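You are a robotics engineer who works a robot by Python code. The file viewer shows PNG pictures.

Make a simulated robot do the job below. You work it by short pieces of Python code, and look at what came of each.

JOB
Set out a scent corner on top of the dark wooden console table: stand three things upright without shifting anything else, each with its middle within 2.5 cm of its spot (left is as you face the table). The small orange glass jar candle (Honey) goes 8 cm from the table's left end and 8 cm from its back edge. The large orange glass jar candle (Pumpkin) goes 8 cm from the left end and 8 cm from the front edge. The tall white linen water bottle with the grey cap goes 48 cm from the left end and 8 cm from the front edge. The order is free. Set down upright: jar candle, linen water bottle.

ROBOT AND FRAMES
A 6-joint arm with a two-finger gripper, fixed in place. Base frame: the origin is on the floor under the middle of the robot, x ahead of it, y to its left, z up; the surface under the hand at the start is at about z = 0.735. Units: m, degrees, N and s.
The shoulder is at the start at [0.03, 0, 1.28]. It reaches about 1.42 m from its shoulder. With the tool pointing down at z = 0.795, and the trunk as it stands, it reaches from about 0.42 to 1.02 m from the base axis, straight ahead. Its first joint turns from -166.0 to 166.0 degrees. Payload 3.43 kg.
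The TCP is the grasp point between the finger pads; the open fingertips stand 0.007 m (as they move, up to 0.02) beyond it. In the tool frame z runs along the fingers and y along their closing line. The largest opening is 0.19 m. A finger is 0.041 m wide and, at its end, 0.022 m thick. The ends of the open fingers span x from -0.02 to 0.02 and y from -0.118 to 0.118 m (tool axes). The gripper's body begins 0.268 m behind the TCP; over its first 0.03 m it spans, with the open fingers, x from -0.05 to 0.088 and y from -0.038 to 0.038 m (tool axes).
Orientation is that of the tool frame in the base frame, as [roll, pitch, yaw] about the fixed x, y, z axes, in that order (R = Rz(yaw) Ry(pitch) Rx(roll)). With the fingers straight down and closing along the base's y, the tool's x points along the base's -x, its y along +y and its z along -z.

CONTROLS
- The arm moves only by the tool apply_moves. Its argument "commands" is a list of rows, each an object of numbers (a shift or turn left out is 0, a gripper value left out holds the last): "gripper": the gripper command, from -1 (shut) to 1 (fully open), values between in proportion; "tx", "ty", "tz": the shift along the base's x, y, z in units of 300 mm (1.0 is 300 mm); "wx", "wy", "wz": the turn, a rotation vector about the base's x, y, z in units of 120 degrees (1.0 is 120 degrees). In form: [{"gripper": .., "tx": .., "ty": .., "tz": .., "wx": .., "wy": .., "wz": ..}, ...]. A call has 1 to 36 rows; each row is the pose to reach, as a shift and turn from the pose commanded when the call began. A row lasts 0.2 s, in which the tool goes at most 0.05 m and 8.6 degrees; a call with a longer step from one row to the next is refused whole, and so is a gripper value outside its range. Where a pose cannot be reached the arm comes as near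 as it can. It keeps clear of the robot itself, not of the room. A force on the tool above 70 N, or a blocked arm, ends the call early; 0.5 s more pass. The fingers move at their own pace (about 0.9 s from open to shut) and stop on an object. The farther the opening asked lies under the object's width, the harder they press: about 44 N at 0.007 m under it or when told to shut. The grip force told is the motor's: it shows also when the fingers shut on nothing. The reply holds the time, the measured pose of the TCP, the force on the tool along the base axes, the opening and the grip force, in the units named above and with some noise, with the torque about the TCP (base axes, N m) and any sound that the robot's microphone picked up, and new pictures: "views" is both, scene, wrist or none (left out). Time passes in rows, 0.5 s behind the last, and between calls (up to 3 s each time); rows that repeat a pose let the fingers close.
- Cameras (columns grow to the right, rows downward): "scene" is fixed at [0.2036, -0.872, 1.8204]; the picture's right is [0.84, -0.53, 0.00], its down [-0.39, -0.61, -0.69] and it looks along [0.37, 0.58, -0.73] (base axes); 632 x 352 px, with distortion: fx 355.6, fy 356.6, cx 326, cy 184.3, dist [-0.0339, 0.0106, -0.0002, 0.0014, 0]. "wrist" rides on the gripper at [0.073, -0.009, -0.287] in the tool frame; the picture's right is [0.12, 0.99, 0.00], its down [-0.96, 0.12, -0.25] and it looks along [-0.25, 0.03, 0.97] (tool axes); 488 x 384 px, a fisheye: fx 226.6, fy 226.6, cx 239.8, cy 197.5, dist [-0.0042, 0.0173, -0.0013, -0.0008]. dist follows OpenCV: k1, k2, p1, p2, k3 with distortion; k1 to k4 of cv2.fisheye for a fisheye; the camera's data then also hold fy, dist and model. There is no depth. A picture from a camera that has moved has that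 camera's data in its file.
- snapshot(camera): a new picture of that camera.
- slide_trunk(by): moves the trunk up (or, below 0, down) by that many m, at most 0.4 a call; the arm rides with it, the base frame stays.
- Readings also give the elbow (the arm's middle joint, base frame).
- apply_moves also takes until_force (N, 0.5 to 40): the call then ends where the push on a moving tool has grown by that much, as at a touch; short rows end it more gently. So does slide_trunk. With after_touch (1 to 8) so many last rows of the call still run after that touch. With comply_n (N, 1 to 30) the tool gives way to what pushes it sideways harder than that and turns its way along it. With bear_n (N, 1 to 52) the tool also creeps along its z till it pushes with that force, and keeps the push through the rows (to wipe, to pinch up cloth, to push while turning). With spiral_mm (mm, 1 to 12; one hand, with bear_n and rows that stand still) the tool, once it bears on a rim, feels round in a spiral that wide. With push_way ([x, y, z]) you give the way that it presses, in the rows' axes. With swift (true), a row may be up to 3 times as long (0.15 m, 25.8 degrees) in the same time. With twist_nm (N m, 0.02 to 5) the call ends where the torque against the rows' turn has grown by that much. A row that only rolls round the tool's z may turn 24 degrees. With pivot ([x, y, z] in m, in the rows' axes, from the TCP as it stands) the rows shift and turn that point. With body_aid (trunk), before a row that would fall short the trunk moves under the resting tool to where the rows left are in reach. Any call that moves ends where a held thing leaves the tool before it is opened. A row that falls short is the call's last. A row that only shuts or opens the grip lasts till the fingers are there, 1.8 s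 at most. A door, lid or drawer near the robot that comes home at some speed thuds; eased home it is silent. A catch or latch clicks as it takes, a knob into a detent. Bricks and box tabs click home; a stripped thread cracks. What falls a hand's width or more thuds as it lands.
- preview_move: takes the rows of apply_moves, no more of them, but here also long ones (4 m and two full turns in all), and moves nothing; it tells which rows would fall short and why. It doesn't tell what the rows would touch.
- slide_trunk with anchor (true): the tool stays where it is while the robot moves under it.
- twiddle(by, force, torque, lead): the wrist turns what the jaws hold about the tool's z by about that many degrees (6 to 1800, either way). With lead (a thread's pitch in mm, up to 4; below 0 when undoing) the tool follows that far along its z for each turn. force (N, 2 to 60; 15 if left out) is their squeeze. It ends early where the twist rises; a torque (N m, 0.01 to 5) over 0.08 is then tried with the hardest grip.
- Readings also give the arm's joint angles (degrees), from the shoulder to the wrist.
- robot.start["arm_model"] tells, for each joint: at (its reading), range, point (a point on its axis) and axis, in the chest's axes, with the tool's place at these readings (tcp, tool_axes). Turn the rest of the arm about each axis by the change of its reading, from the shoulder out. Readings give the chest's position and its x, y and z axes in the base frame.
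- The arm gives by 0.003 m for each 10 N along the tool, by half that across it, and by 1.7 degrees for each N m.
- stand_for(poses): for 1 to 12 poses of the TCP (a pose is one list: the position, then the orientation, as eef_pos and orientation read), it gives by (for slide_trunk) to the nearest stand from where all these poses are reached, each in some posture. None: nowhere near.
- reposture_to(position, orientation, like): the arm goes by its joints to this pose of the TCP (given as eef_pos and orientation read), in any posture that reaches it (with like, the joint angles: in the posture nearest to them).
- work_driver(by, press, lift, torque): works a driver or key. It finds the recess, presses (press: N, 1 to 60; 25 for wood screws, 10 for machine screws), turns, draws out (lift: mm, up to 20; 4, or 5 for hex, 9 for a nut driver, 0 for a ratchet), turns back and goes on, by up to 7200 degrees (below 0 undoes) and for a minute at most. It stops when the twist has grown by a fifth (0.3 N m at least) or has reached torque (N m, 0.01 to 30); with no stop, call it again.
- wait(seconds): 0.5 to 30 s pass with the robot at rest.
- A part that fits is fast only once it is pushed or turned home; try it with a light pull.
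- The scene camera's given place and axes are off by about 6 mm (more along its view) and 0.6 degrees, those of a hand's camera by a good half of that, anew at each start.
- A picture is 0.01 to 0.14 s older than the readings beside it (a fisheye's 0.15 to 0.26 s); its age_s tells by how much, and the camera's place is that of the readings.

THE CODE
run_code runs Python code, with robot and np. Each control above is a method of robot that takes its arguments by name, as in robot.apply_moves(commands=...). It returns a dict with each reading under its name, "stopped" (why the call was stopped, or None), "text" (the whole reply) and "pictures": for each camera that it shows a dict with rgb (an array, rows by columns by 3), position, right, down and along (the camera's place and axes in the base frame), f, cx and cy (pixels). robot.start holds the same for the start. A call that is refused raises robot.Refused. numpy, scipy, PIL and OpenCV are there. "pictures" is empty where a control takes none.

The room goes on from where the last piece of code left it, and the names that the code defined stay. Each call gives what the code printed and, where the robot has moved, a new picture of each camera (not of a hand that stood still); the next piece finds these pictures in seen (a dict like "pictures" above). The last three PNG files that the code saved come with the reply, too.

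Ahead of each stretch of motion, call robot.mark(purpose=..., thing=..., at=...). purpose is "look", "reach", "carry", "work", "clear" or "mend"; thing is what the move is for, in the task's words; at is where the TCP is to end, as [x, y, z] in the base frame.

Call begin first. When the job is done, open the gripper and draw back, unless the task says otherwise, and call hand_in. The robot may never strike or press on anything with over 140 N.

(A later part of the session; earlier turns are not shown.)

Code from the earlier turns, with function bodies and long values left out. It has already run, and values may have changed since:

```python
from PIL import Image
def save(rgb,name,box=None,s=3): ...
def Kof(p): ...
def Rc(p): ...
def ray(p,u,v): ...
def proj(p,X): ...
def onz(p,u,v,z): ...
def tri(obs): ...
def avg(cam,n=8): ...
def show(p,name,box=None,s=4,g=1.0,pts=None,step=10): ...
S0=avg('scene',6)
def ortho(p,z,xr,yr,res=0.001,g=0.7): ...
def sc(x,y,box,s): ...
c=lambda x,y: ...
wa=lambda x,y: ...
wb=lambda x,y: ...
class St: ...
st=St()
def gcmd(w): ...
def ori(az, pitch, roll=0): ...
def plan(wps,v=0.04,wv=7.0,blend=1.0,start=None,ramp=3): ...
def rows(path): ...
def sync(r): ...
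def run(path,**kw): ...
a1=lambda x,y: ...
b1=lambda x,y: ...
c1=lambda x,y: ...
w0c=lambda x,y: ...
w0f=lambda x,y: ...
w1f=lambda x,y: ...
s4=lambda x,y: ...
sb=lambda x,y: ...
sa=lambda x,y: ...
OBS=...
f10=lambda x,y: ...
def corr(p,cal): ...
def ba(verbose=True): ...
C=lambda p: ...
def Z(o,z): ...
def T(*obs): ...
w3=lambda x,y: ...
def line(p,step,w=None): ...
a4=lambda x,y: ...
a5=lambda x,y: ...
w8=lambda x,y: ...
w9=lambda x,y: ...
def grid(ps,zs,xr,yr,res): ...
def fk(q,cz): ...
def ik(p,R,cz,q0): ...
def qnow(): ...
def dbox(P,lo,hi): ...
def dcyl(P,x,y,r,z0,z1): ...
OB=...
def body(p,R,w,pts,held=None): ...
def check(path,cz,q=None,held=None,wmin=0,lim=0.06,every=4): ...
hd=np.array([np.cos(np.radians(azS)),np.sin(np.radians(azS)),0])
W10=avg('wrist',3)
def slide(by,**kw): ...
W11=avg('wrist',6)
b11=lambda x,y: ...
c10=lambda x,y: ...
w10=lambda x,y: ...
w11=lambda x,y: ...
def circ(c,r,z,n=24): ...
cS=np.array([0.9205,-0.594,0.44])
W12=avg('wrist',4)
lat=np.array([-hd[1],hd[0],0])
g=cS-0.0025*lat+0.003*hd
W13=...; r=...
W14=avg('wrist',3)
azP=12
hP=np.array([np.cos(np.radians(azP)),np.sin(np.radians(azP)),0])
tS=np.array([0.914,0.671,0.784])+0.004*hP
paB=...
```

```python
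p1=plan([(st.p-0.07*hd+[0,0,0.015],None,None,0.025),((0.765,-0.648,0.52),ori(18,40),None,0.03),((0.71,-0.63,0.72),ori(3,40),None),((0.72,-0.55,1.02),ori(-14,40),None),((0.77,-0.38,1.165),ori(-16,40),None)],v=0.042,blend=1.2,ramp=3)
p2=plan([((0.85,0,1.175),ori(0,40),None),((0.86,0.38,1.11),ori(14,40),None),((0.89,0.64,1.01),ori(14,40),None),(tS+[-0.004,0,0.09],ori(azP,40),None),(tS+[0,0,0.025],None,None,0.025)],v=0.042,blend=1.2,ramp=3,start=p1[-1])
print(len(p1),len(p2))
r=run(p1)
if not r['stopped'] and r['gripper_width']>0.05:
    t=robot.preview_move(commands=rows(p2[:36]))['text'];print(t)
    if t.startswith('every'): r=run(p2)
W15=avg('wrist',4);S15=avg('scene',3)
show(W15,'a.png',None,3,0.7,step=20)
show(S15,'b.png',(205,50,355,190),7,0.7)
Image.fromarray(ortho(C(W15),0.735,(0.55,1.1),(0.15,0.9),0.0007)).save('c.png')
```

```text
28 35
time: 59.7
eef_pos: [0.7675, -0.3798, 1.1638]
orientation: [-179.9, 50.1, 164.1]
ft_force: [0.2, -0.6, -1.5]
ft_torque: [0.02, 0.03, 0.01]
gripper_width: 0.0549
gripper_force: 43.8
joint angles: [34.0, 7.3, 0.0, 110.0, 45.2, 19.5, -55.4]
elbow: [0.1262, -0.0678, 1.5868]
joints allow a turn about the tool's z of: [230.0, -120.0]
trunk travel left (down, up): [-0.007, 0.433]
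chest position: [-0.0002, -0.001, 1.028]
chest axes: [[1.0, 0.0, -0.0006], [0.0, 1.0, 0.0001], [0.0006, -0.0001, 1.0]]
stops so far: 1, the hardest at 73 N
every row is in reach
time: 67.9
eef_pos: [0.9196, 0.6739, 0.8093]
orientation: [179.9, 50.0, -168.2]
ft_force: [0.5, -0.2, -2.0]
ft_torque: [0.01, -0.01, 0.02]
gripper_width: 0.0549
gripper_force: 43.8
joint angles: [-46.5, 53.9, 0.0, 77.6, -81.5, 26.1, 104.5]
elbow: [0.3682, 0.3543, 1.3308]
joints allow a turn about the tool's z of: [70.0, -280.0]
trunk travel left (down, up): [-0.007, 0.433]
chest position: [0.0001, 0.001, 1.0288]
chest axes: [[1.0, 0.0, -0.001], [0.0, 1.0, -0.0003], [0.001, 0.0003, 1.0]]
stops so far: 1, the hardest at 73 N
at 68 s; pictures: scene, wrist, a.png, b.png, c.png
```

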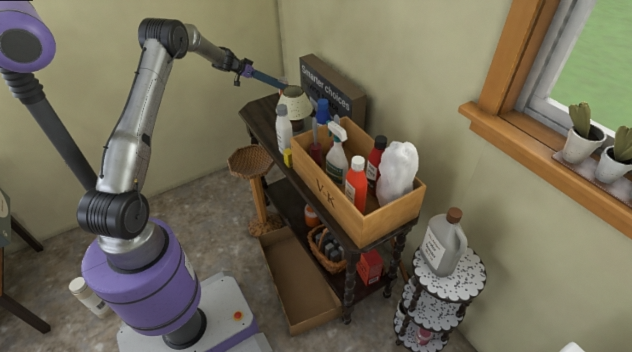

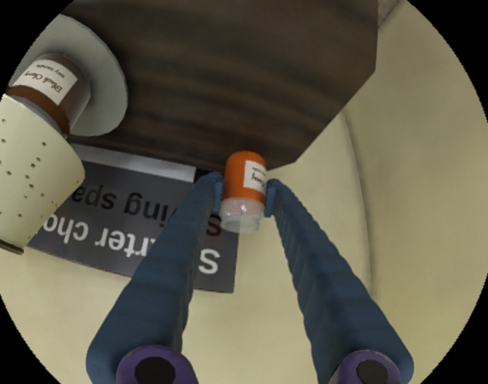

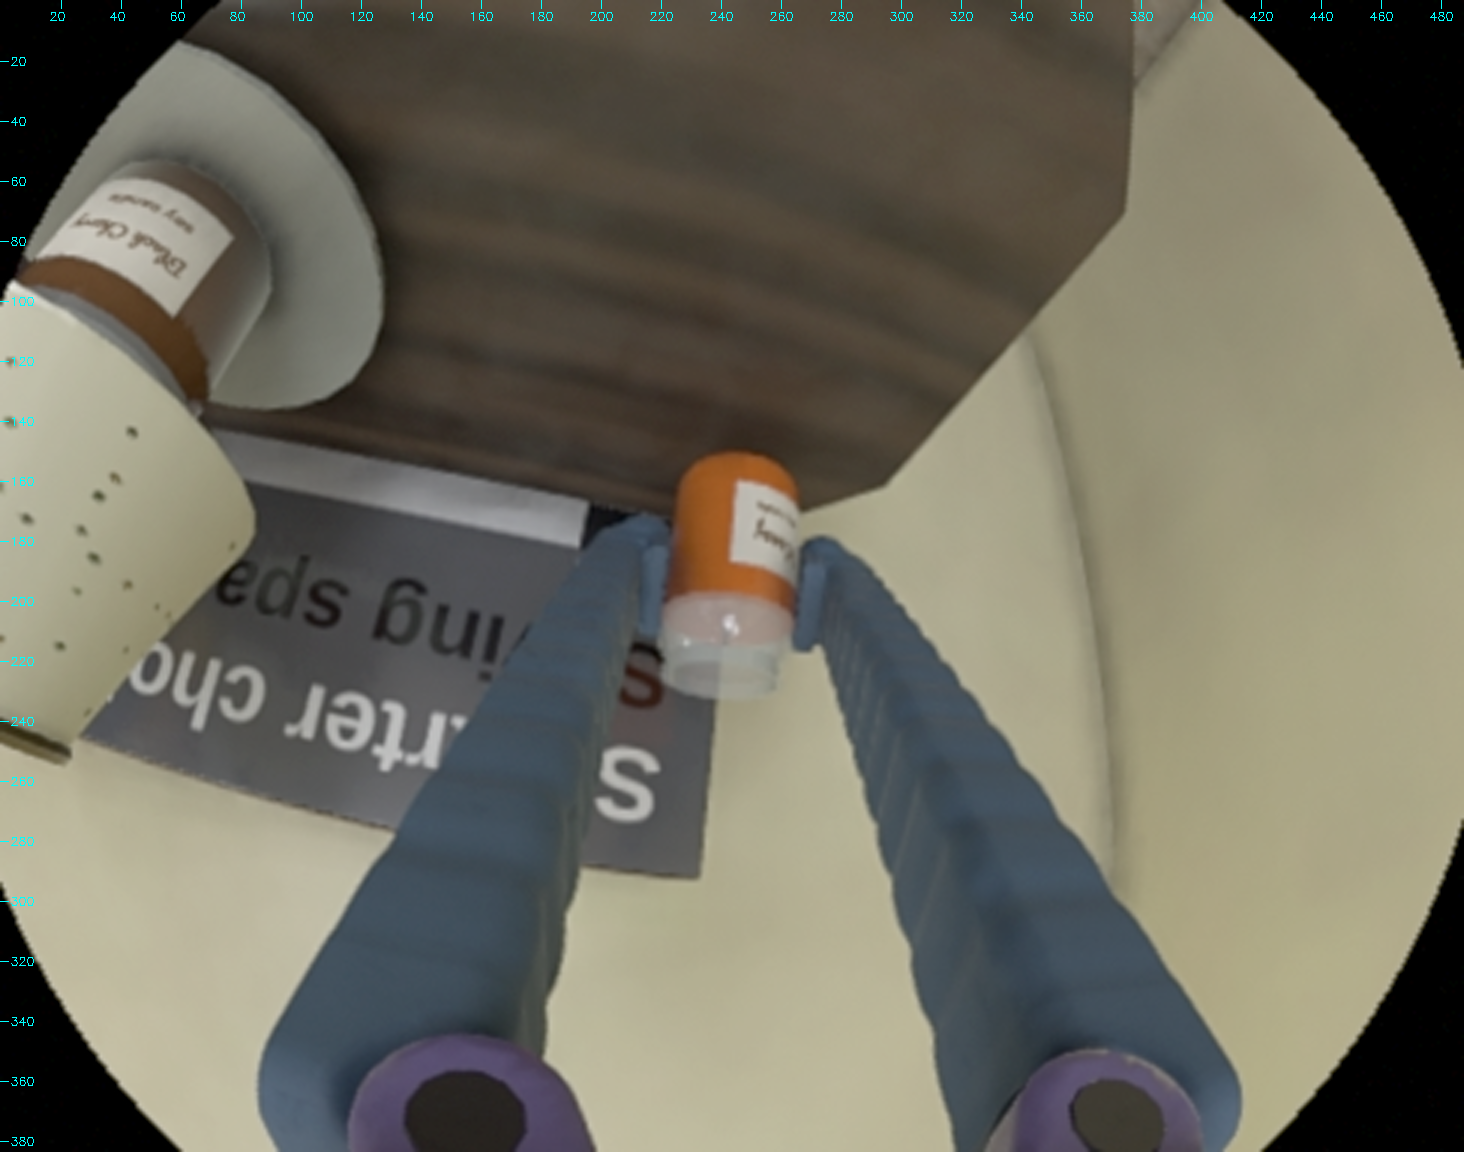

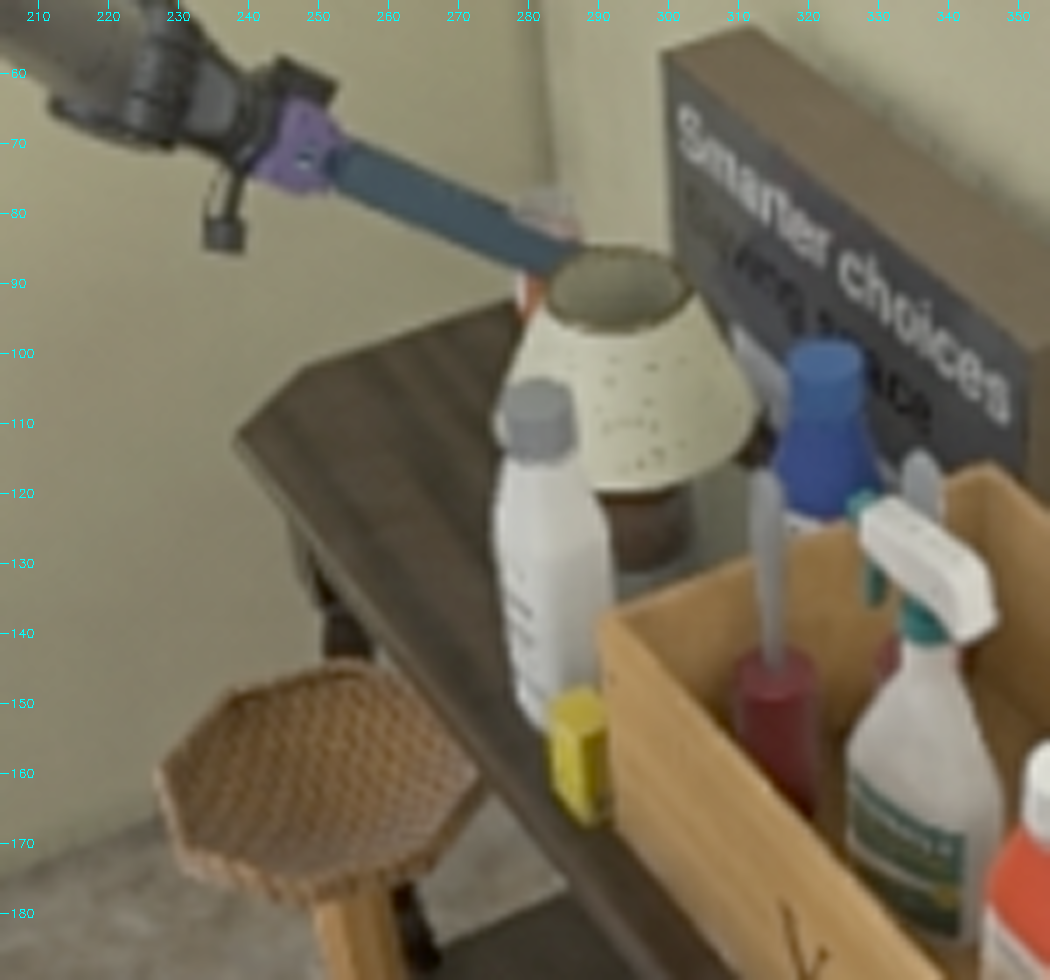

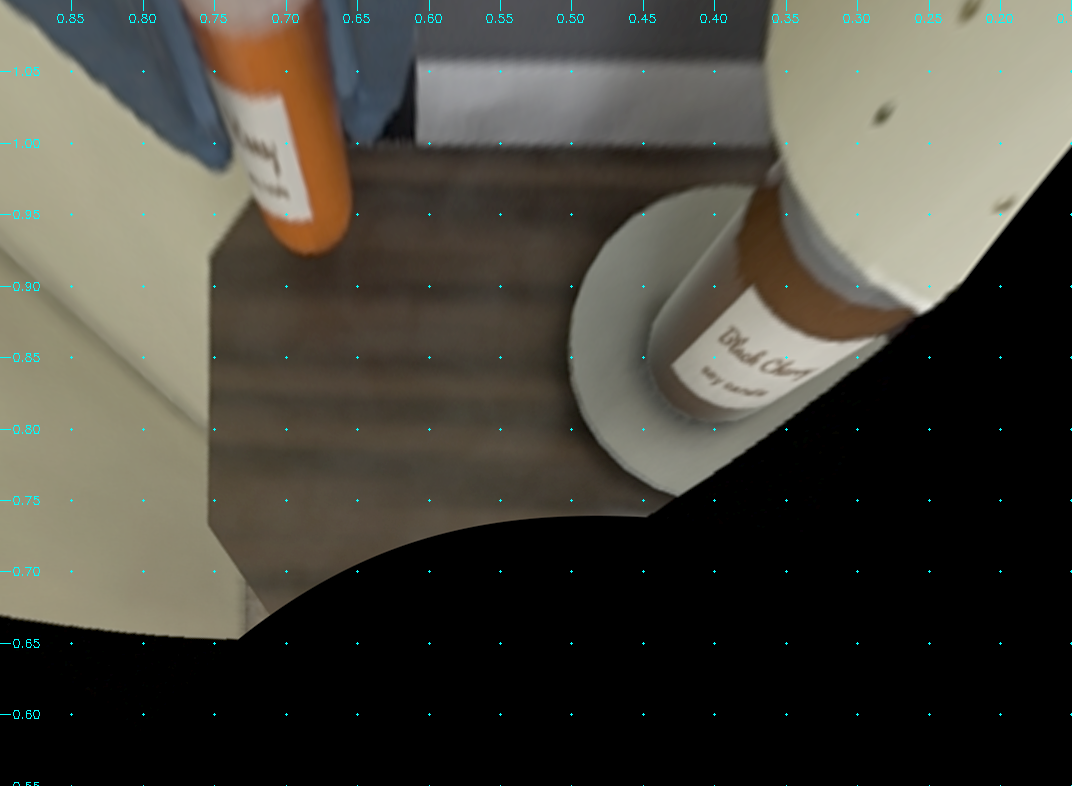

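```python
r=run(line((st.p[0],st.p[1],0.776),0.003),until_force=3.5)
W16=avg('wrist',3)
show(W16,'a.png',(165,130,335,270),6,0.8)
show(W10,'b.png',(340,50,488,230),7,0.6)
show(W11,'c.png',(360,110,488,350),5,0.6)
```

```text
STOP/short stopped in row 11: the force on the tool changed by as much as was asked; the commanded pose now lies on the row's line, as far along as the tool got [-0.0015  0.0016 -0.0093]
time: 70.5
eef_pos: [0.9194, 0.6702, 0.7853]
orientation: [179.9, 49.9, -168.2]
ft_force: [0.2, -0.6, -1.2]
ft_torque: [0.0, 0.0, -0.01]
gripper_width: 0.0549
gripper_force: 44.1
joint angles: [-46.4, 55.3, 0.0, 78.1, -85.2, 25.8, 108.7]
elbow: [0.3697, 0.3595, 1.3203]
joints allow a turn about the tool's z of: [60.0, -280.0]
trunk travel left (down, up): [-0.007, 0.433]
chest position: [0.0, 0.0008, 1.0288]
chest axes: [[1.0, 0.0, -0.0009], [0.0, 1.0, -0.0001], [0.0009, 0.0001, 1.0]]
stops so far: 1, the hardest at 73 N
stopped in row 11: the force on the tool changed by as much as was asked; the commanded pose now lies on the row's line, as far along as the tool got
at 71 s; pictures: scene, wrist, a.png, b.png, c.png
```

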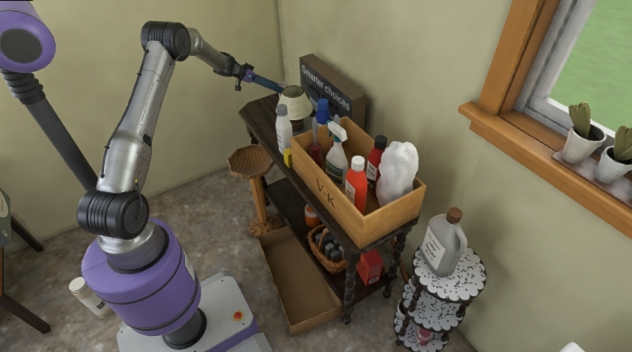

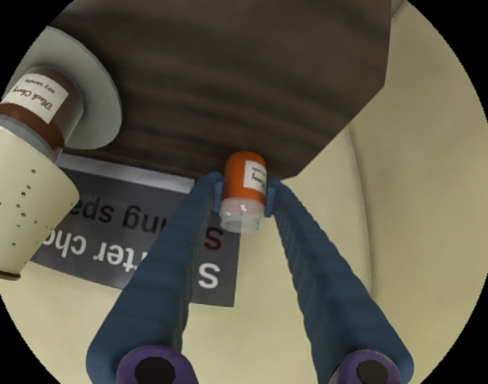

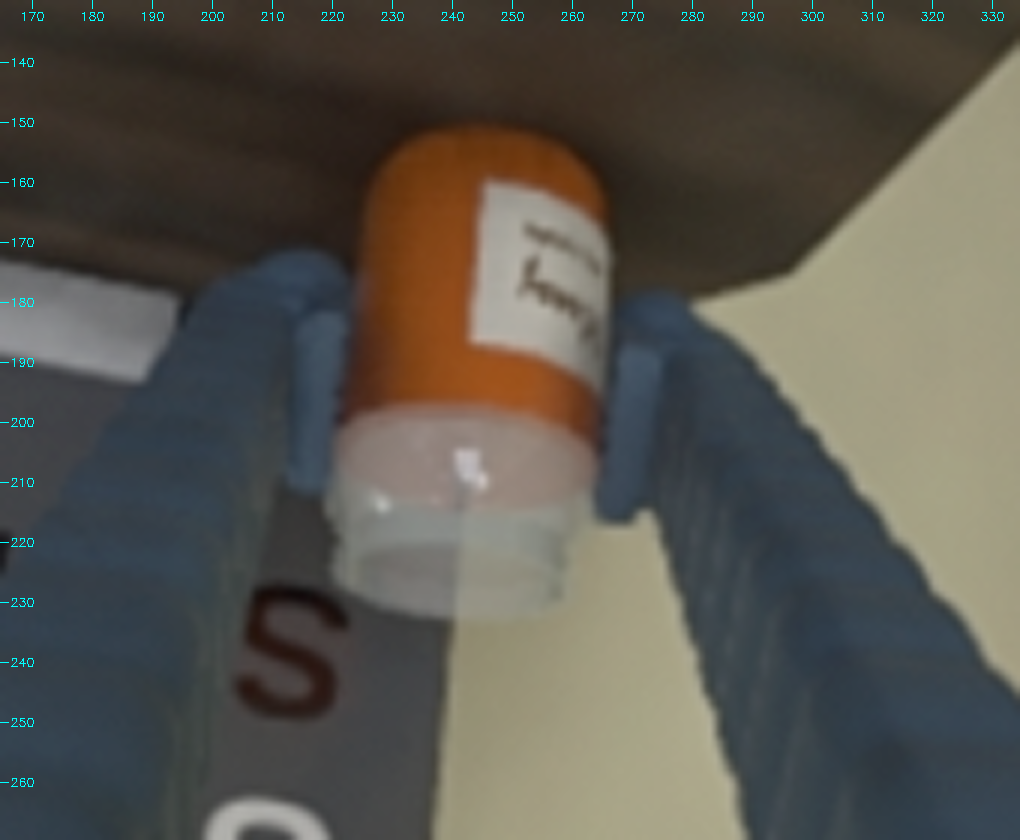

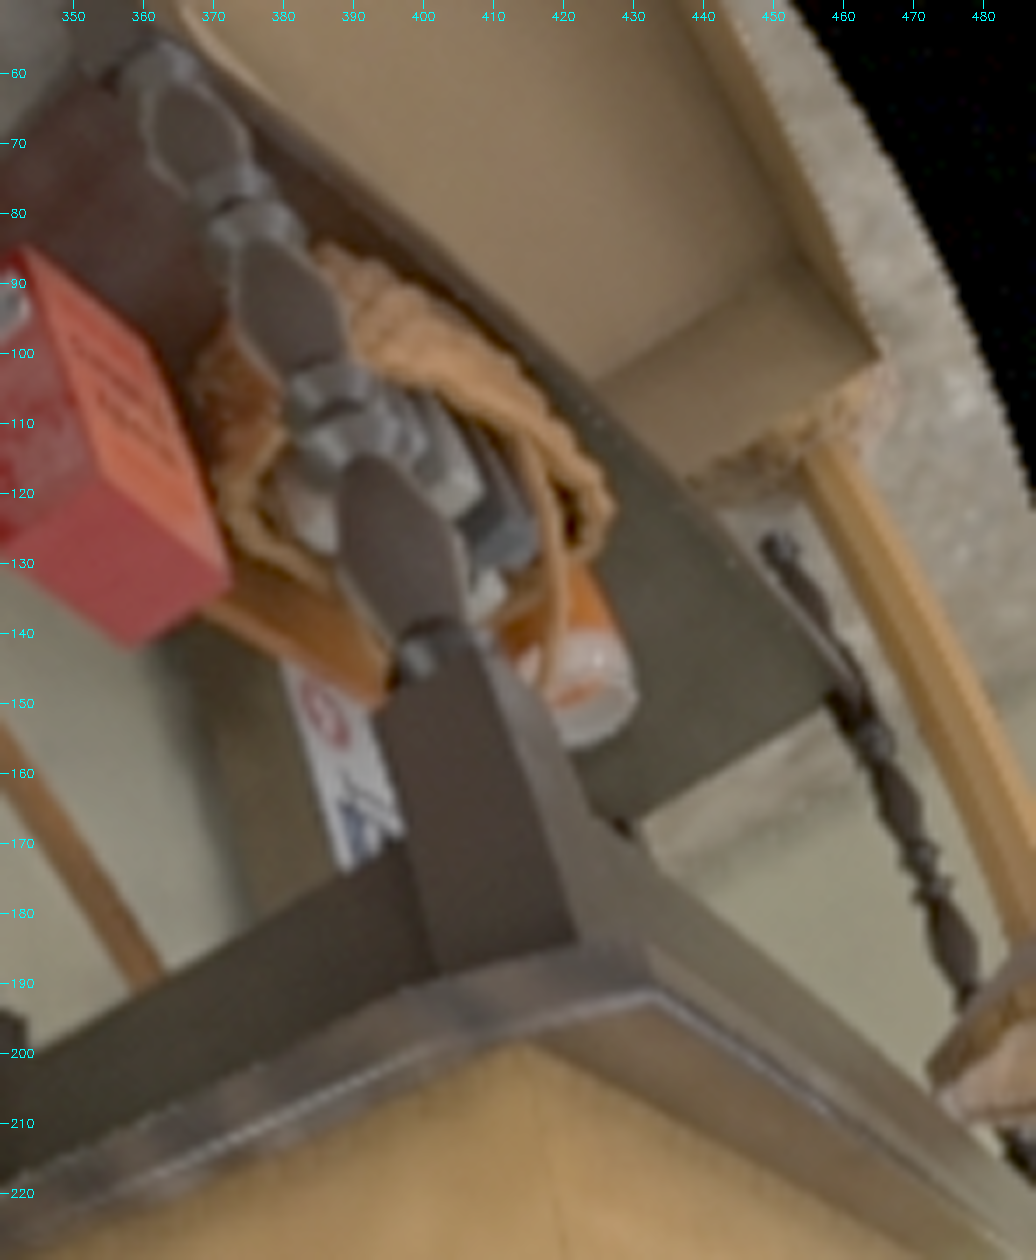

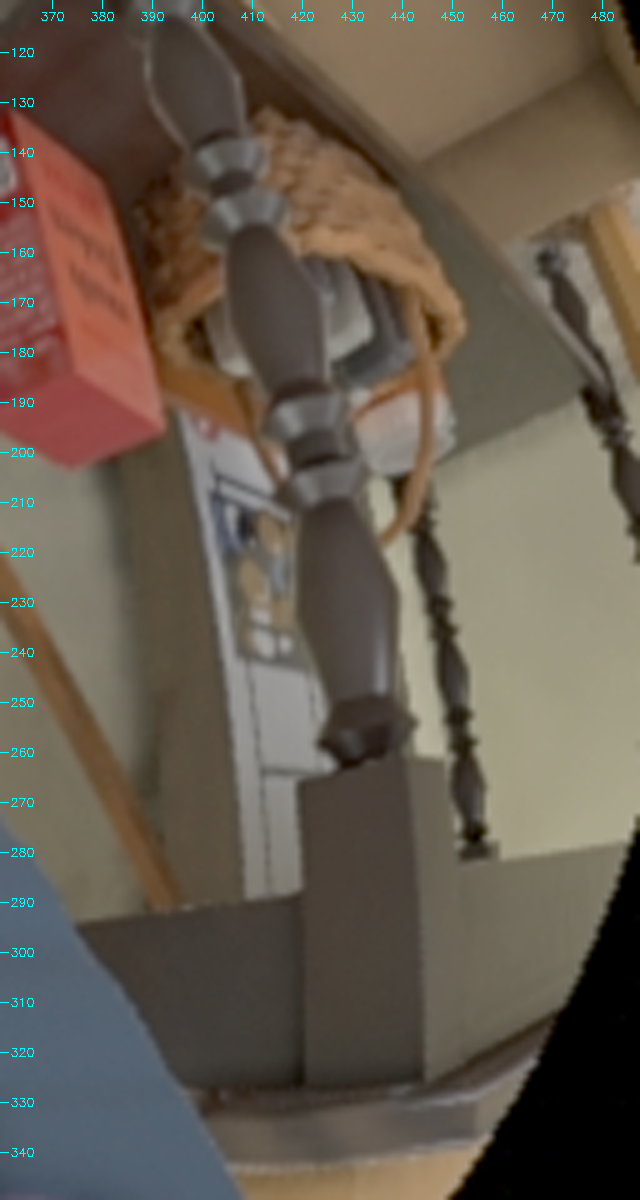

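```python
b10=lambda x,y:(W10,)+sc(x,y,(340,50),7)
c11=lambda x,y:(W11,)+sc(x,y,(360,110),5)
rimL,e=T(b10(577,700),sb(452,315),c11(400,452));print('rimL',rimL,e)
print('base',Z(sb(455,458),0.175))
print('basket left',T(b10(600,535),sb(455,475)),Z(sb(470,455),0.27),Z(sb(530,437),0.27),Z(sb(420,545),0.27),Z(b10(610,510),0.27))
print('apron',T(b10(480,645),c11(403,758)),T(b10(650,993),c11(520,1135)))
o,d=ray(C(W11),*c11(560,852)[1:]);print('apron front',o+d*(0.675-o[0])/d[0])
OB['shelf']=(dbox,(0.665,-0.33,0.0),(0.98,0.71,0.176));OB['honey']=(dcyl,0.916,0.67,0.028,0.735,0.83)
OB['basket']=(dbox,(0.68,-0.15,0.17),(0.9,0.15,0.29));OB['bhandle']=(dbox,(0.68,-0.03,0.17),(0.9,0.04,0.42))
hP=np.array([np.cos(np.radians(12)),np.sin(np.radians(12)),0])
yL=rimL[1]
paC=plan([(st.p-0.07*hP+[0,0,0.045],None,None,0.03),((0.68,0.60,0.88),ori(2,44),0.1),((0.56,0.46,0.83),ori(-10,52),None),((0.545,0.28,0.68),ori(-15,60),None),((0.555,yL,0.50),ori(-6,55),None),((0.64,yL,0.36),ori(0,45),0.12)],v=0.045,blend=1.0,start=(st.p,st.R,0.095))
print(len(paC));q=check(paC+[(np.array([rimL[0],yL,0.24]),ori(0,45),0.12)],1.028,every=3,lim=0.08)
print(robot.preview_move(commands=rows(paC))['text'])
```

```text
rimL [0.823  0.2427 0.2868] [0.0064 0.0095 0.0075]
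base [0.792  0.2124 0.175 ]
basket left (array([0.7446, 0.1433, 0.2572]), array([0.0101, 0.0101])) [0.768  0.1463 0.27  ] [0.8102 0.1373 0.27  ] [0.7022 0.1012 0.27  ] [0.7128 0.1074 0.27  ]
apron (array([ 0.6717, -0.316 ,  0.6046]), array([0.0002, 0.0002])) (array([ 0.6442, -0.3228,  0.7329]), array([0.0092, 0.0092]))
apron front [ 0.675  -0.0879  0.6434]
28
0 [0.913 0.669 0.789] [-46.  55.  79. -86.  26. 110.] err 0.0
3 [0.856 0.656 0.823] [-49.  49.  88. -89.  28. 115.] err 0.0
6 [0.747 0.621 0.86 ] [-55.  40.  99. -82.  34. 118.] err 0.0
9 [0.644 0.557 0.864] [-60.  34. 109. -73.  39. 122.] err 0.0
12 [0.571 0.462 0.825] [-60.  30. 120. -71.  38. 130.] err 0.0
15 [0.552 0.363 0.749] [-54.  32. 131. -85.  31. 148.] err 0.0
18 [0.547 0.28  0.655] [ -47.   39.  138. -112.   29.  172.] err 5.2
19 [0.549 0.267 0.615] [ -46.   44.  136. -114.   30.  172.] err 15.4
20 [0.551 0.258 0.573] [ -46.   49.  134. -116.   31.  172.] err 25.4
21 [0.556 0.25  0.532] [ -45.   54.  132. -118.   33.  172.] err 34.3
22 [0.567 0.245 0.491] [ -45.   59.  129. -120.   35.  172.] err 41.5
23 [0.585 0.243 0.453] [ -44.   64.  126. -122.   38.  172.] err 46.9
24 [0.606 0.243 0.416] [ -44.   70.  122. -124.   41.  172.] err 50.8
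25 [0.623 0.243 0.388] [ -43.   73.  119. -126.   43.  172.] err 52.9
26 [0.634 0.243 0.369] [ -43.   76.  117. -127.   45.  172.] err 54.0
27 [0.64  0.243 0.36 ] [ -43.   77.  116. -128.   46.  172.] err 54.4
28 [0.823 0.243 0.24 ] [ -29.   91.   92. -144.   45.  172.] err 23.5
{'top': (0.03, 'finger', 0), 'shelf': (0.039, 'finger', 28), 'linen': (0.079, 'fore', 28), 'yellow': (0.068, 'fore', 28), 'lamp': (0.057, 'finger', 6), 'stool': (0.008, 'wrist', 28), 'basket': (0.009, 'finger', 28), 'honey': (0.014, 'finger', 0)} max dq 24.1
would fall short: row 19, 20, 21, 22, 23, 24, 25, 26, 27, 28 (row 19: joint 6 at its end (1 is at the shoulder); short by 0.012 m and 1.0 degrees; another posture of the arm reaches the last pose; with body_aid the robot looks for a place from which the rows are in reach)
at 71 s; pictures: scene, wrist
```

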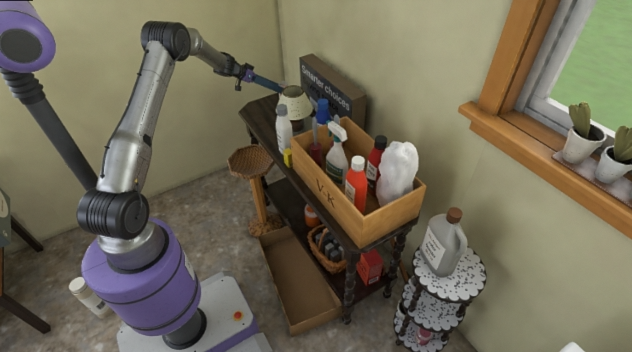

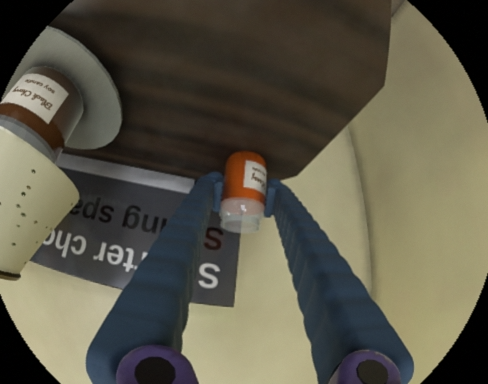

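```python
OB['top']=(dbox,(0.652,-0.37,0.70),(0.997,0.753,0.735));OB['apron']=(dbox,(0.668,-0.33,0.635),(0.98,0.71,0.71))
paC=plan([(st.p-0.075*hP+[0,0,0.05],None,None,0.03),((0.70,0.62,0.89),ori(6,44,-30),0.095),((0.56,0.47,0.85),ori(-4,52,-75),None),((0.535,0.29,0.70),ori(-12,60,-120),None),((0.545,yL,0.53),ori(-6,56,-155),0.1),((0.65,yL,0.36),ori(0,45,-180),0.115)],v=0.045,wv=7.8,blend=1.0,start=(st.p,st.R,0.09))
RL=ori(0,45,-180)
print(len(paC));q=check(paC+[(np.array([rimL[0],yL,0.24]),RL,0.112)],1.028,every=3,lim=0.08)
print(robot.preview_move(commands=rows(paC[:35]+[(np.array([rimL[0],yL,0.24]),RL,0.112)]))['text'])
```

```text
30
0 [0.913 0.669 0.789] [-46.  55.  79. -86.  26. 110.] err 0.0
3 [0.857 0.657 0.826] [-49.  49.  88. -89.  27. 113.] err 0.0
6 [0.749 0.63  0.87 ] [-54.  40.  98. -81.  32.  95.] err 0.0
9 [0.651 0.567 0.876] [-58.  32. 109. -74.  35.  72.] err 0.0
12 [0.575 0.478 0.847] [-59.  27. 121. -73.  35.  54.] err 0.0
15 [0.547 0.379 0.774] [-54.  28. 132. -87.  29.  46.] err 0.0
18 [0.537 0.293 0.688] [ -48.   35.  140. -113.   29.   49.] err 0.0
21 [0.542 0.26  0.593] [ -45.   49.  143. -138.   41.   53.] err 0.0
24 [0.571 0.243 0.491] [ -42.   65.  140. -148.   56.   41.] err 0.0
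27 [0.633 0.243 0.388] [ -38.   79.  129. -152.   67.   23.] err 0.0
30 [0.823 0.243 0.24 ] [ -26.   92.   96. -157.   52.    4.] err 0.0
{'top': (0.03, 'finger', 0), 'shelf': (0.039, 'finger', 30), 'linen': (0.071, 'fore', 30), 'linencap': (0.078, 'fore', 30), 'yellow': (0.052, 'fore', 30), 'lamp': (0.066, 'finger', 5), 'stool': (0.048, 'finger', 22), 'basket': (0.013, 'finger', 30), 'honey': (0.012, 'finger', 0), 'apron': (0.055, 'finger', 0)} max dq 29.5
every row is in reach
at 71 s; pictures: scene, wrist
```

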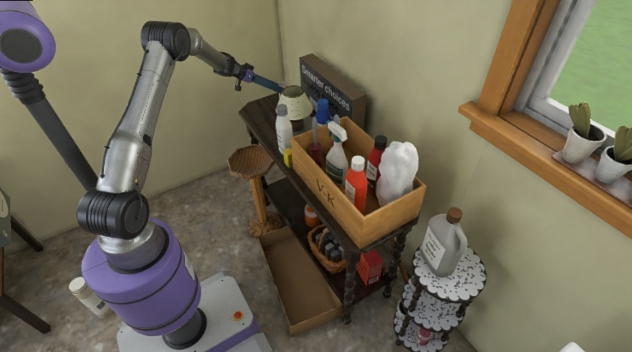

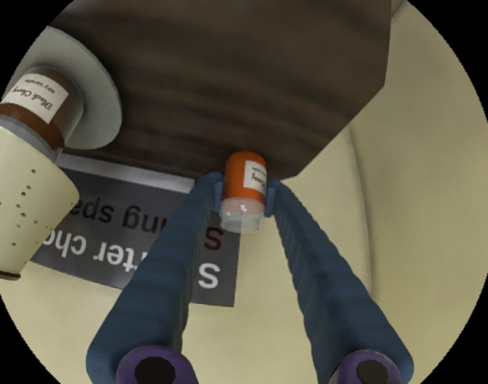

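```python
gL=np.array([rimL[0],yL,0.24])
paD=plan([(gL+[-0.01,0,0.03],None,None),((0.66,yL,0.33),None,None),((0.575,yL,0.45),ori(-6,45,-180),None),((0.565,0.255,0.62),ori(-20,45,-180),None),((0.565,0.36,0.78),ori(-22,45,-180),None),((0.60,0.56,0.88),ori(-8,45,-180),None),((0.725,0.67,0.88),ori(5,45,-180),None),((0.733,0.673,0.825),None,None)],v=0.04,start=(gL,RL,0))
print(len(paD));q2=check(paD,1.028,q,every=3,lim=0.08,held=(0.048,(-0.03,0,0.02)),wmin=0.085)
def rows(path):
    o=[];prev=np.zeros(3)
    for p,R,w in path:
        d=(p-st.p)/0.3;v=(R*st.R.inv()).as_rotvec();n=np.linalg.norm(v)
        if n>1e-6:
            v2=v*(n-2*np.pi)/n
            if np.linalg.norm(v2-prev)<np.linalg.norm(v-prev): v=v2
        prev=v;r=np.degrees(v)/120
        o.append(dict(gripper=gcmd(w),tx=float(d[0]),ty=float(d[1]),tz=float(d[2]),wx=float(r[0]),wy=float(r[1]),wz=float(r[2])))
    return o
print(robot.preview_move(commands=rows(paC[1::2]+[(gL,RL,0.112)]+paD[1::2]))['text'])
```

```text
32
0 [0.817 0.243 0.247] [ -26.   91.   97. -157.   53.    5.] err 0.0
3 [0.749 0.243 0.294] [ -30.   87.  110. -156.   60.   10.] err 0.0
6 [0.649 0.243 0.352] [ -37.   84.  124. -152.   68.   18.] err 0.0
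9 [0.585 0.244 0.448] [ -46.   75.  136. -142.   67.   26.] err 0.0
12 [0.568 0.252 0.564] [ -52.   60.  139. -127.   55.   22.] err 0.0
15 [0.565 0.29  0.673] [ -57.   46.  136. -104.   45.    2.] err 0.0
18 [0.567 0.359 0.768] [-60.  36. 128. -82.  45. -23.] err 0.0
21 [0.582 0.458 0.829] [-63.  34. 118. -73.  46. -40.] err 0.0
24 [0.611 0.559 0.874] [-64.  35. 107. -68.  46. -55.] err 0.0
27 [0.69  0.639 0.877] [-60.  39.  96. -68.  40. -69.] err 0.0
30 [0.731 0.671 0.833] [-58.  45.  91. -72.  36. -69.] err 0.0
31 [0.733 0.673 0.825] [-58.  45.  91. -72.  36. -69.] err 0.0
{'top': (0.012, 'held', 31), 'shelf': (-0.007, 'held', 0), 'legL': (0.047, 'held', 31), 'linen': (0.072, 'fore', 0), 'linencap': (0.079, 'fore', 0), 'yellow': (0.056, 'fore', 0), 'stool': (0.045, 'finger', 13), 'basket': (0.026, 'finger', 0), 'apron': (0.037, 'held', 31)} max dq 8.4
every row is in reach
at 71 s; pictures: scene, wrist
```

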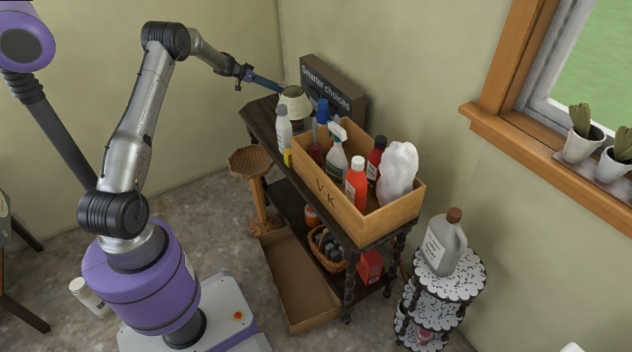

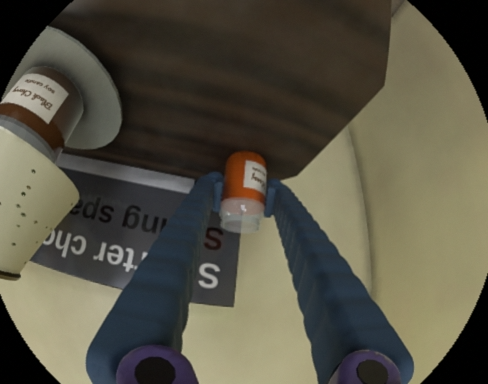

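```python
robot.mark(purpose='clear',thing='small orange glass jar candle (Honey)',at=[0.846,0.655,0.835])
r=run([(st.p+[0,0,-0.0007],st.R,0.09)])
W17=avg('wrist',3)
if r['gripper_width']>0.08:
    robot.mark(purpose='reach',thing='large orange glass jar candle (Pumpkin)',at=[float(v) for v in gL])
    r=run(paC)
W18=avg('wrist',6);S18=avg('scene',3)
show(W18,'a.png',None,3,0.6,step=20)
show(W18,'b.png',(165,130,335,270),7,0.7)
show(S18,'c.png',(205,50,385,290),5,0.7)
```

```text
time: 71.2
eef_pos: [0.9173, 0.6724, 0.7837]
orientation: [179.9, 49.9, -168.2]
ft_force: [-0.4, 0.2, -0.8]
ft_torque: [-0.01, 0.0, -0.02]
gripper_width: 0.0897
gripper_force: 0.0
joint angles: [-46.4, 55.4, 0.0, 78.2, -85.4, 25.7, 108.9]
elbow: [0.3697, 0.3595, 1.3203]
joints allow a turn about the tool's z of: [60.0, -280.0]
trunk travel left (down, up): [-0.007, 0.433]
chest position: [0.0, 0.0009, 1.0288]
chest axes: [[1.0, 0.0, -0.0008], [0.0, 1.0, -0.0002], [0.0008, 0.0002, 1.0]]
stops so far: 1, the hardest at 73 N
time: 78.2
eef_pos: [0.6458, 0.2438, 0.3606]
orientation: [-180.0, -44.8, 0.3]
ft_force: [-1.4, 0.3, -0.1]
ft_torque: [0.03, 0.04, 0.01]
gripper_width: 0.1137
gripper_force: 0.0
joint angles: [-37.0, 82.9, 0.0, 125.7, -153.0, 69.4, 17.8]
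elbow: [0.487, 0.3411, 1.0524]
joints allow a turn about the tool's z of: [150.0, -190.0]
trunk travel left (down, up): [-0.007, 0.433]
chest position: [0.0, 0.0008, 1.0288]
chest axes: [[1.0, 0.0, -0.0009], [0.0, 1.0, -0.0001], [0.0009, 0.0001, 1.0]]
stops so far: 1, the hardest at 73 N
at 78 s; pictures: scene, wrist, a.png, b.png, c.png
```

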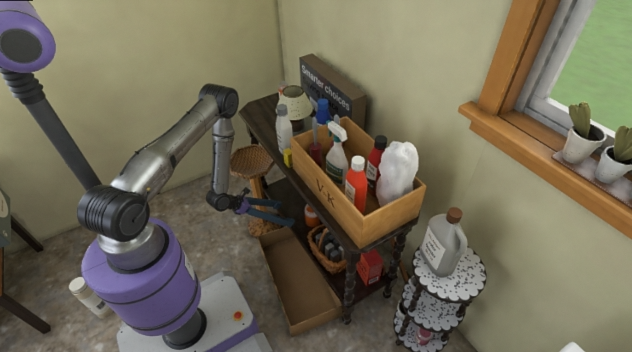

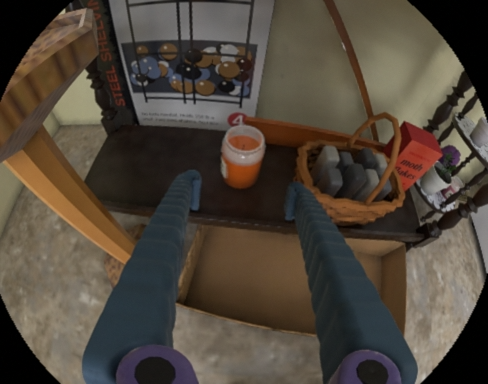

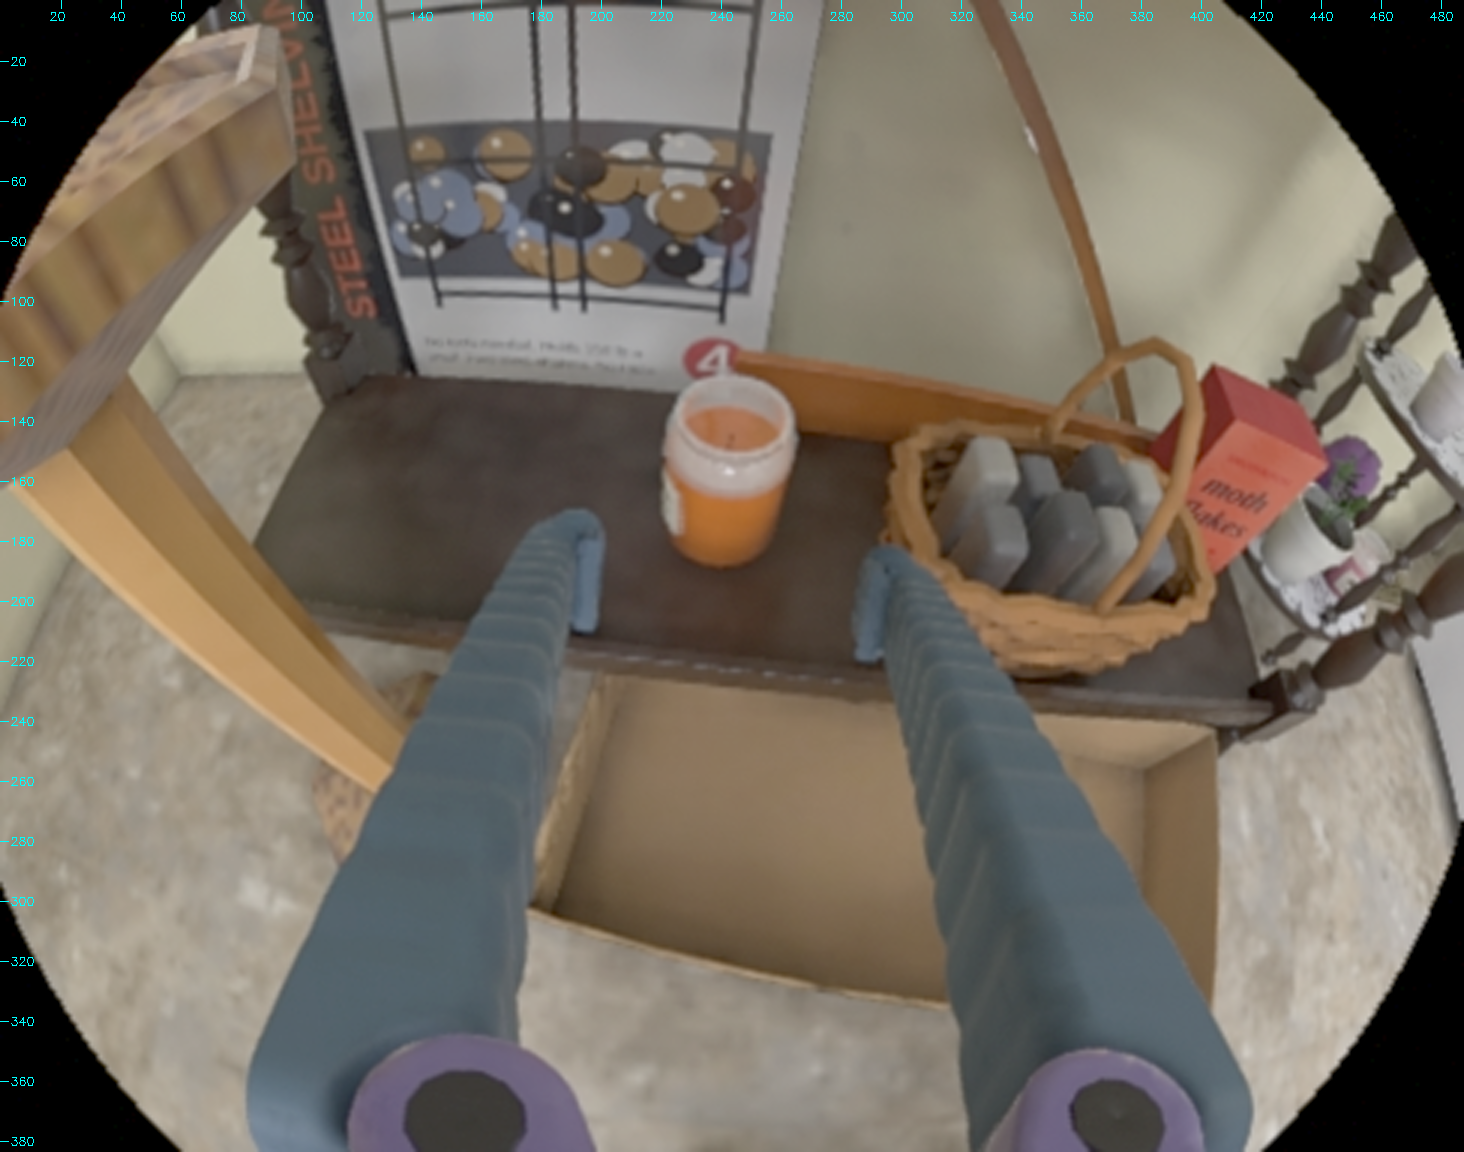

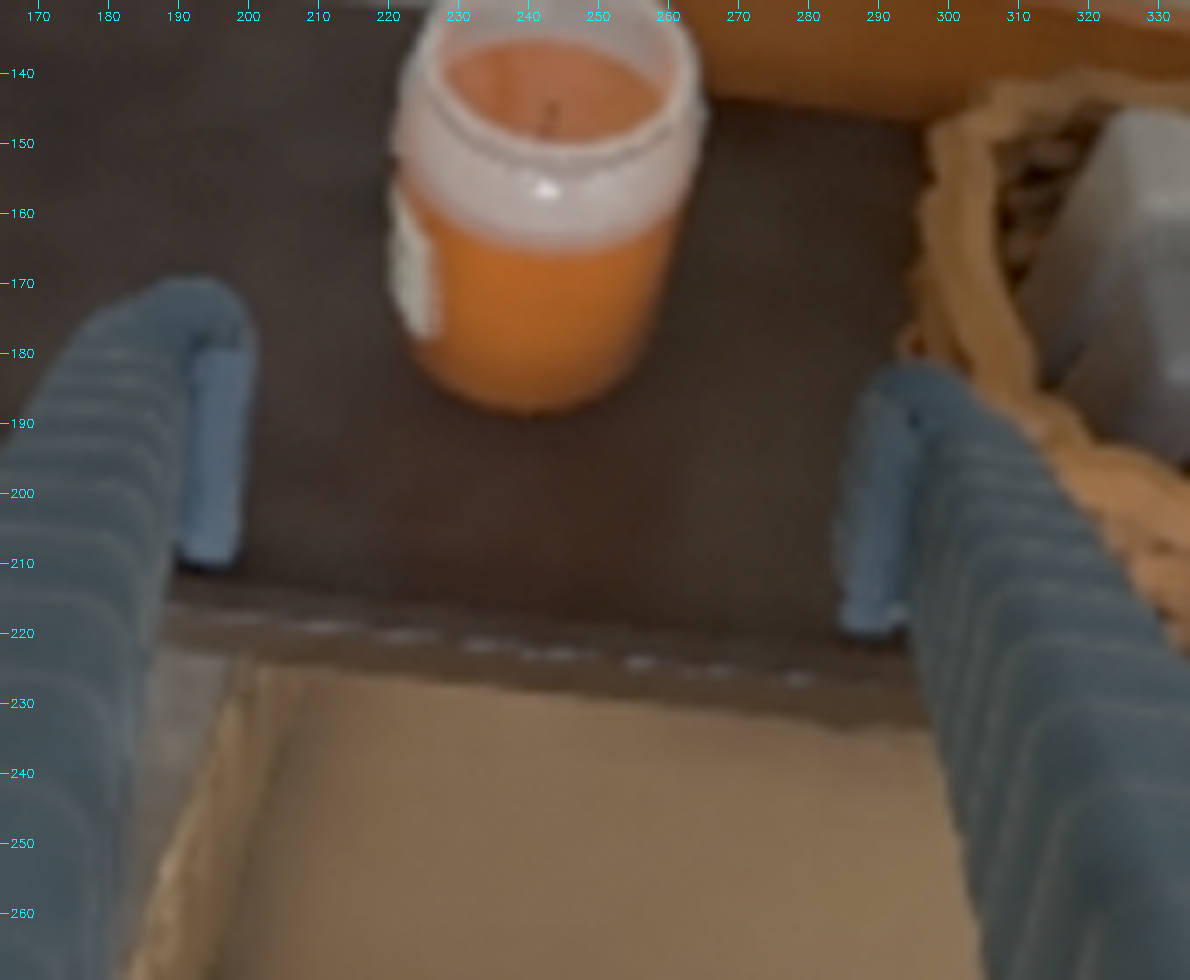

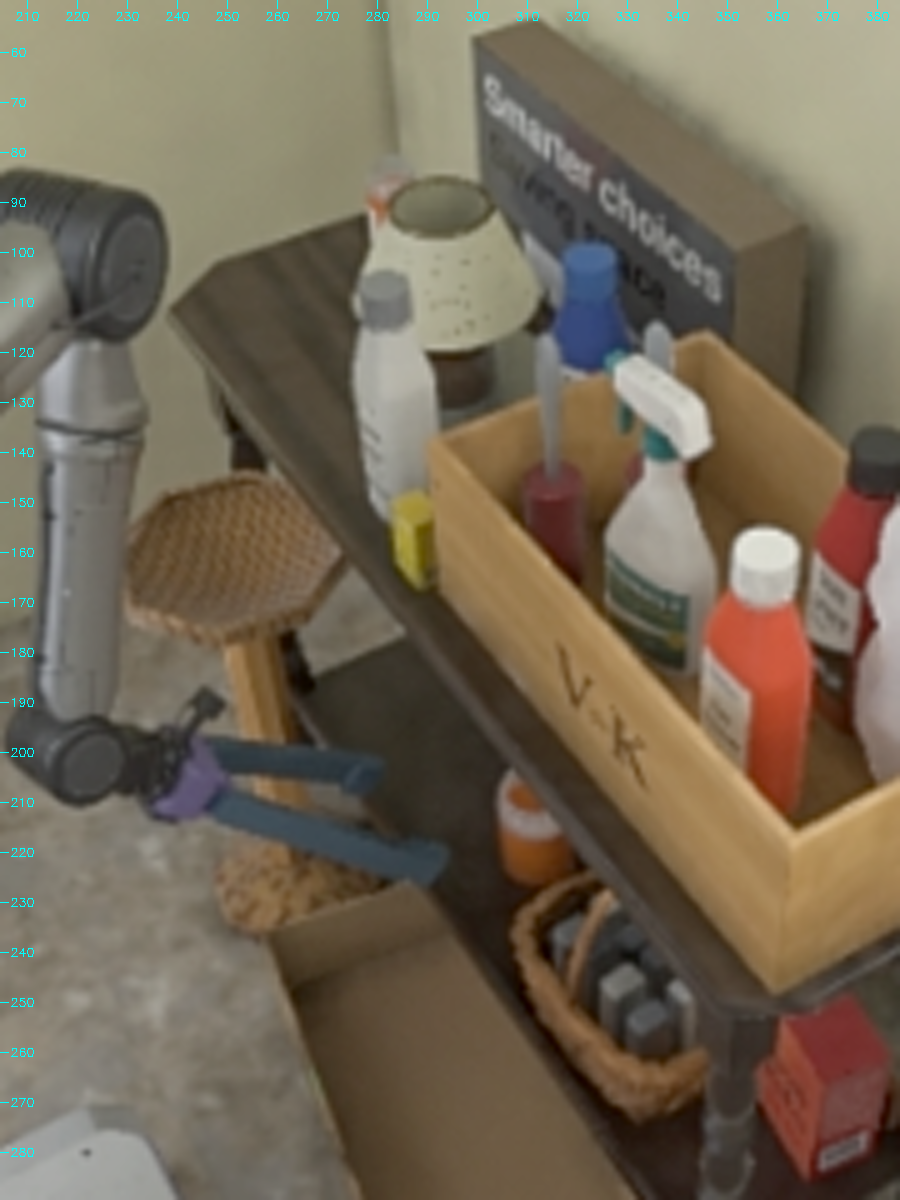

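```python
w18=lambda x,y:(W18,)+sc(x,y,(0,0),3)
w15=lambda x,y:(W15,)+sc(x,y,(0,0),3)
OBS['rimL']=[b10(577,700),sb(452,315),w18(733,416)]
OBS['boxFL']+=[w18(527,905),b10(880,355)] if False else [b10(880,355)]
OBS['redtopFL']=[sb(842,668),w10(1117,397),w11(1177,588),w18(1238,413)]
OBS['redtopFR']=[sb(916,770),w10(1060,358),w11(1116,538),w18(1326,461)]
OBS['tblL']+=[]
OBS['signFL']+=[w15(700,880)]
CAL,PT=ba()
cL=PT['rimL'];zs=0.175
print('near base',Z(w18(722,568),zs),'basket',Z(w18(888,500),0.26),Z(w18(893,450),0.26),Z(w18(880,540),0.23))
pts=circ(cL,0.04,zs)+circ(cL,0.045,zs+0.075)+circ(cL,0.039,cL[2])
show(W18,'a.png',(200,110,320,210),9,0.7,pts=proj(C(W18),pts));show(S0,'b.png',(285,190,345,250),14,0.7,pts=proj(C(S0),pts));show(W10,'c.png',(390,110,450,170),14,0.7,pts=proj(C(W10),pts))
```

```text
tblFL [0.6558 0.699  0.7356] [0.5 0.1 0.7]
tblL [0.7341 0.7528 0.735 ] [0.3 0.1 0.2]
tblFR [ 0.6528 -0.3161  0.7339] [0.3 0.2]
crateFL [0.6878 0.1622 0.9053] [0.3 0.5 1.2]
crateFR [ 0.6897 -0.3348  0.9046] [0.6 0.7 0.9 1.4 1.1]
crateBL [0.9668 0.1665 0.9051] [0.5 1.2 0.3 0.3]
crateBR [ 0.9682 -0.3337  0.9052] [0.4 0.5 0.6]
whitecap [ 0.7814 -0.1727  0.997 ] [0.7 0.4]
blackcap [ 0.8981 -0.1433  1.0171] [0.1 0.1]
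lamp [0.8395 0.4085 0.9451] [0.1 0.  0.5 0.2]
yel [0.686  0.1949 0.8153] [0.4 1.4 1.1]
greycap [ 0.7594 -0.2724  0.9865] [0.1 0.1]
bluecap [0.881  0.2184 0.9779] [0.8 0.1 0.2]
estop [ 0.2262 -0.0772  0.2469] [0.2 0.3 0.4 0.1 0.4]
scrFL [0.2305 0.1296 0.2412] [0.2 0.1 0.4 0.6]
scrFR [ 0.2304 -0.1267  0.2412] [0.2 0.1 0.4 0.4]
scrML [0.0059 0.1307 0.2412] [0.1 0.3 0.6]
scrMR [ 0.0051 -0.1281  0.24  ] [0.2 0.8]
boxFR [ 0.42   -0.2041  0.1223] [0.5 0.4 0.2 0.6 0.1]
boxFL [0.5106 0.3557 0.123 ] [1.  0.5 0.9 0.1 1.3]
signFL [1.041  0.7046 0.9316] [0.4 0.5 0.3]
signFR [1.0416 0.2258 0.9247] [0.6 0.6 1.4 1.7]
stoolF [0.4822 0.4673 0.5711] [0.5 0.7]
stoolL [0.5812 0.6107 0.5801] [0.1 0.1]
stoolFR [0.5363 0.3863 0.5685] [0.4 0.6]
wash1 [ 0.153  -0.9322  0.0335] [0.1 0.1]
juglab [ 0.8841 -0.5343  0.6967] [0.1 1.  0.7 1.3]
juglab2 [ 0.8858 -0.5322  0.826 ] [0.2 0.3 0.4 0.2 0.1]
jugcap [ 0.9351 -0.4894  0.9408] [0.5 0.1 0.4]
dot1 [ 0.8944 -0.5861  0.6565] [0.2 0.3 1.1]
wash2 [ 0.8978 -0.9418  0.0185] [1.5 0.4 0.6]
mdot1 [ 0.9405 -0.6369  0.3886] [0.2 0.7 0.2]
mdot2 [ 0.903  -0.6235  0.39  ] [0.3 0.7 0.2]
mdot3 [ 0.8888 -0.6107  0.3899] [0.3 0.9 0.2]
mdot4 [ 0.8544 -0.563   0.3895] [0.4 0.8]
rimS [ 0.9198 -0.5939  0.4827] [0.3 0.6 0.3]
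post1 [ 0.8434 -0.5212  0.3922] [0.7 0.5 0.3]
post2 [ 0.9954 -0.6444  0.3897] [1.  0.4 0.6]
redbox1 [ 0.8355 -0.2515  0.1751] [0.6 1.  0.2]
rimL [0.8271 0.2481 0.2802] [0.3 1.8 0.2]
redtopFL [ 0.8558 -0.1437  0.357 ] [4.7 0.7 2.  0.3]
redtopFR [ 0.8403 -0.2545  0.3518] [2.2 2.6 2.5 0.3]
known [0.3535 1.3999]
known [0.3981 1.6786]
cal [-0.0042  0.0055  0.0008 -0.001   0.0003  0.0083  0.0024  0.0005  0.0003  0.0054  0.0002  0.0056]
near base [0.7709 0.2424 0.175 ] basket [0.7872 0.1359 0.26  ] [0.8357 0.1285 0.26  ] [0.7744 0.134  0.23  ]
at 78 s; pictures: a.png, b.png, c.png
```

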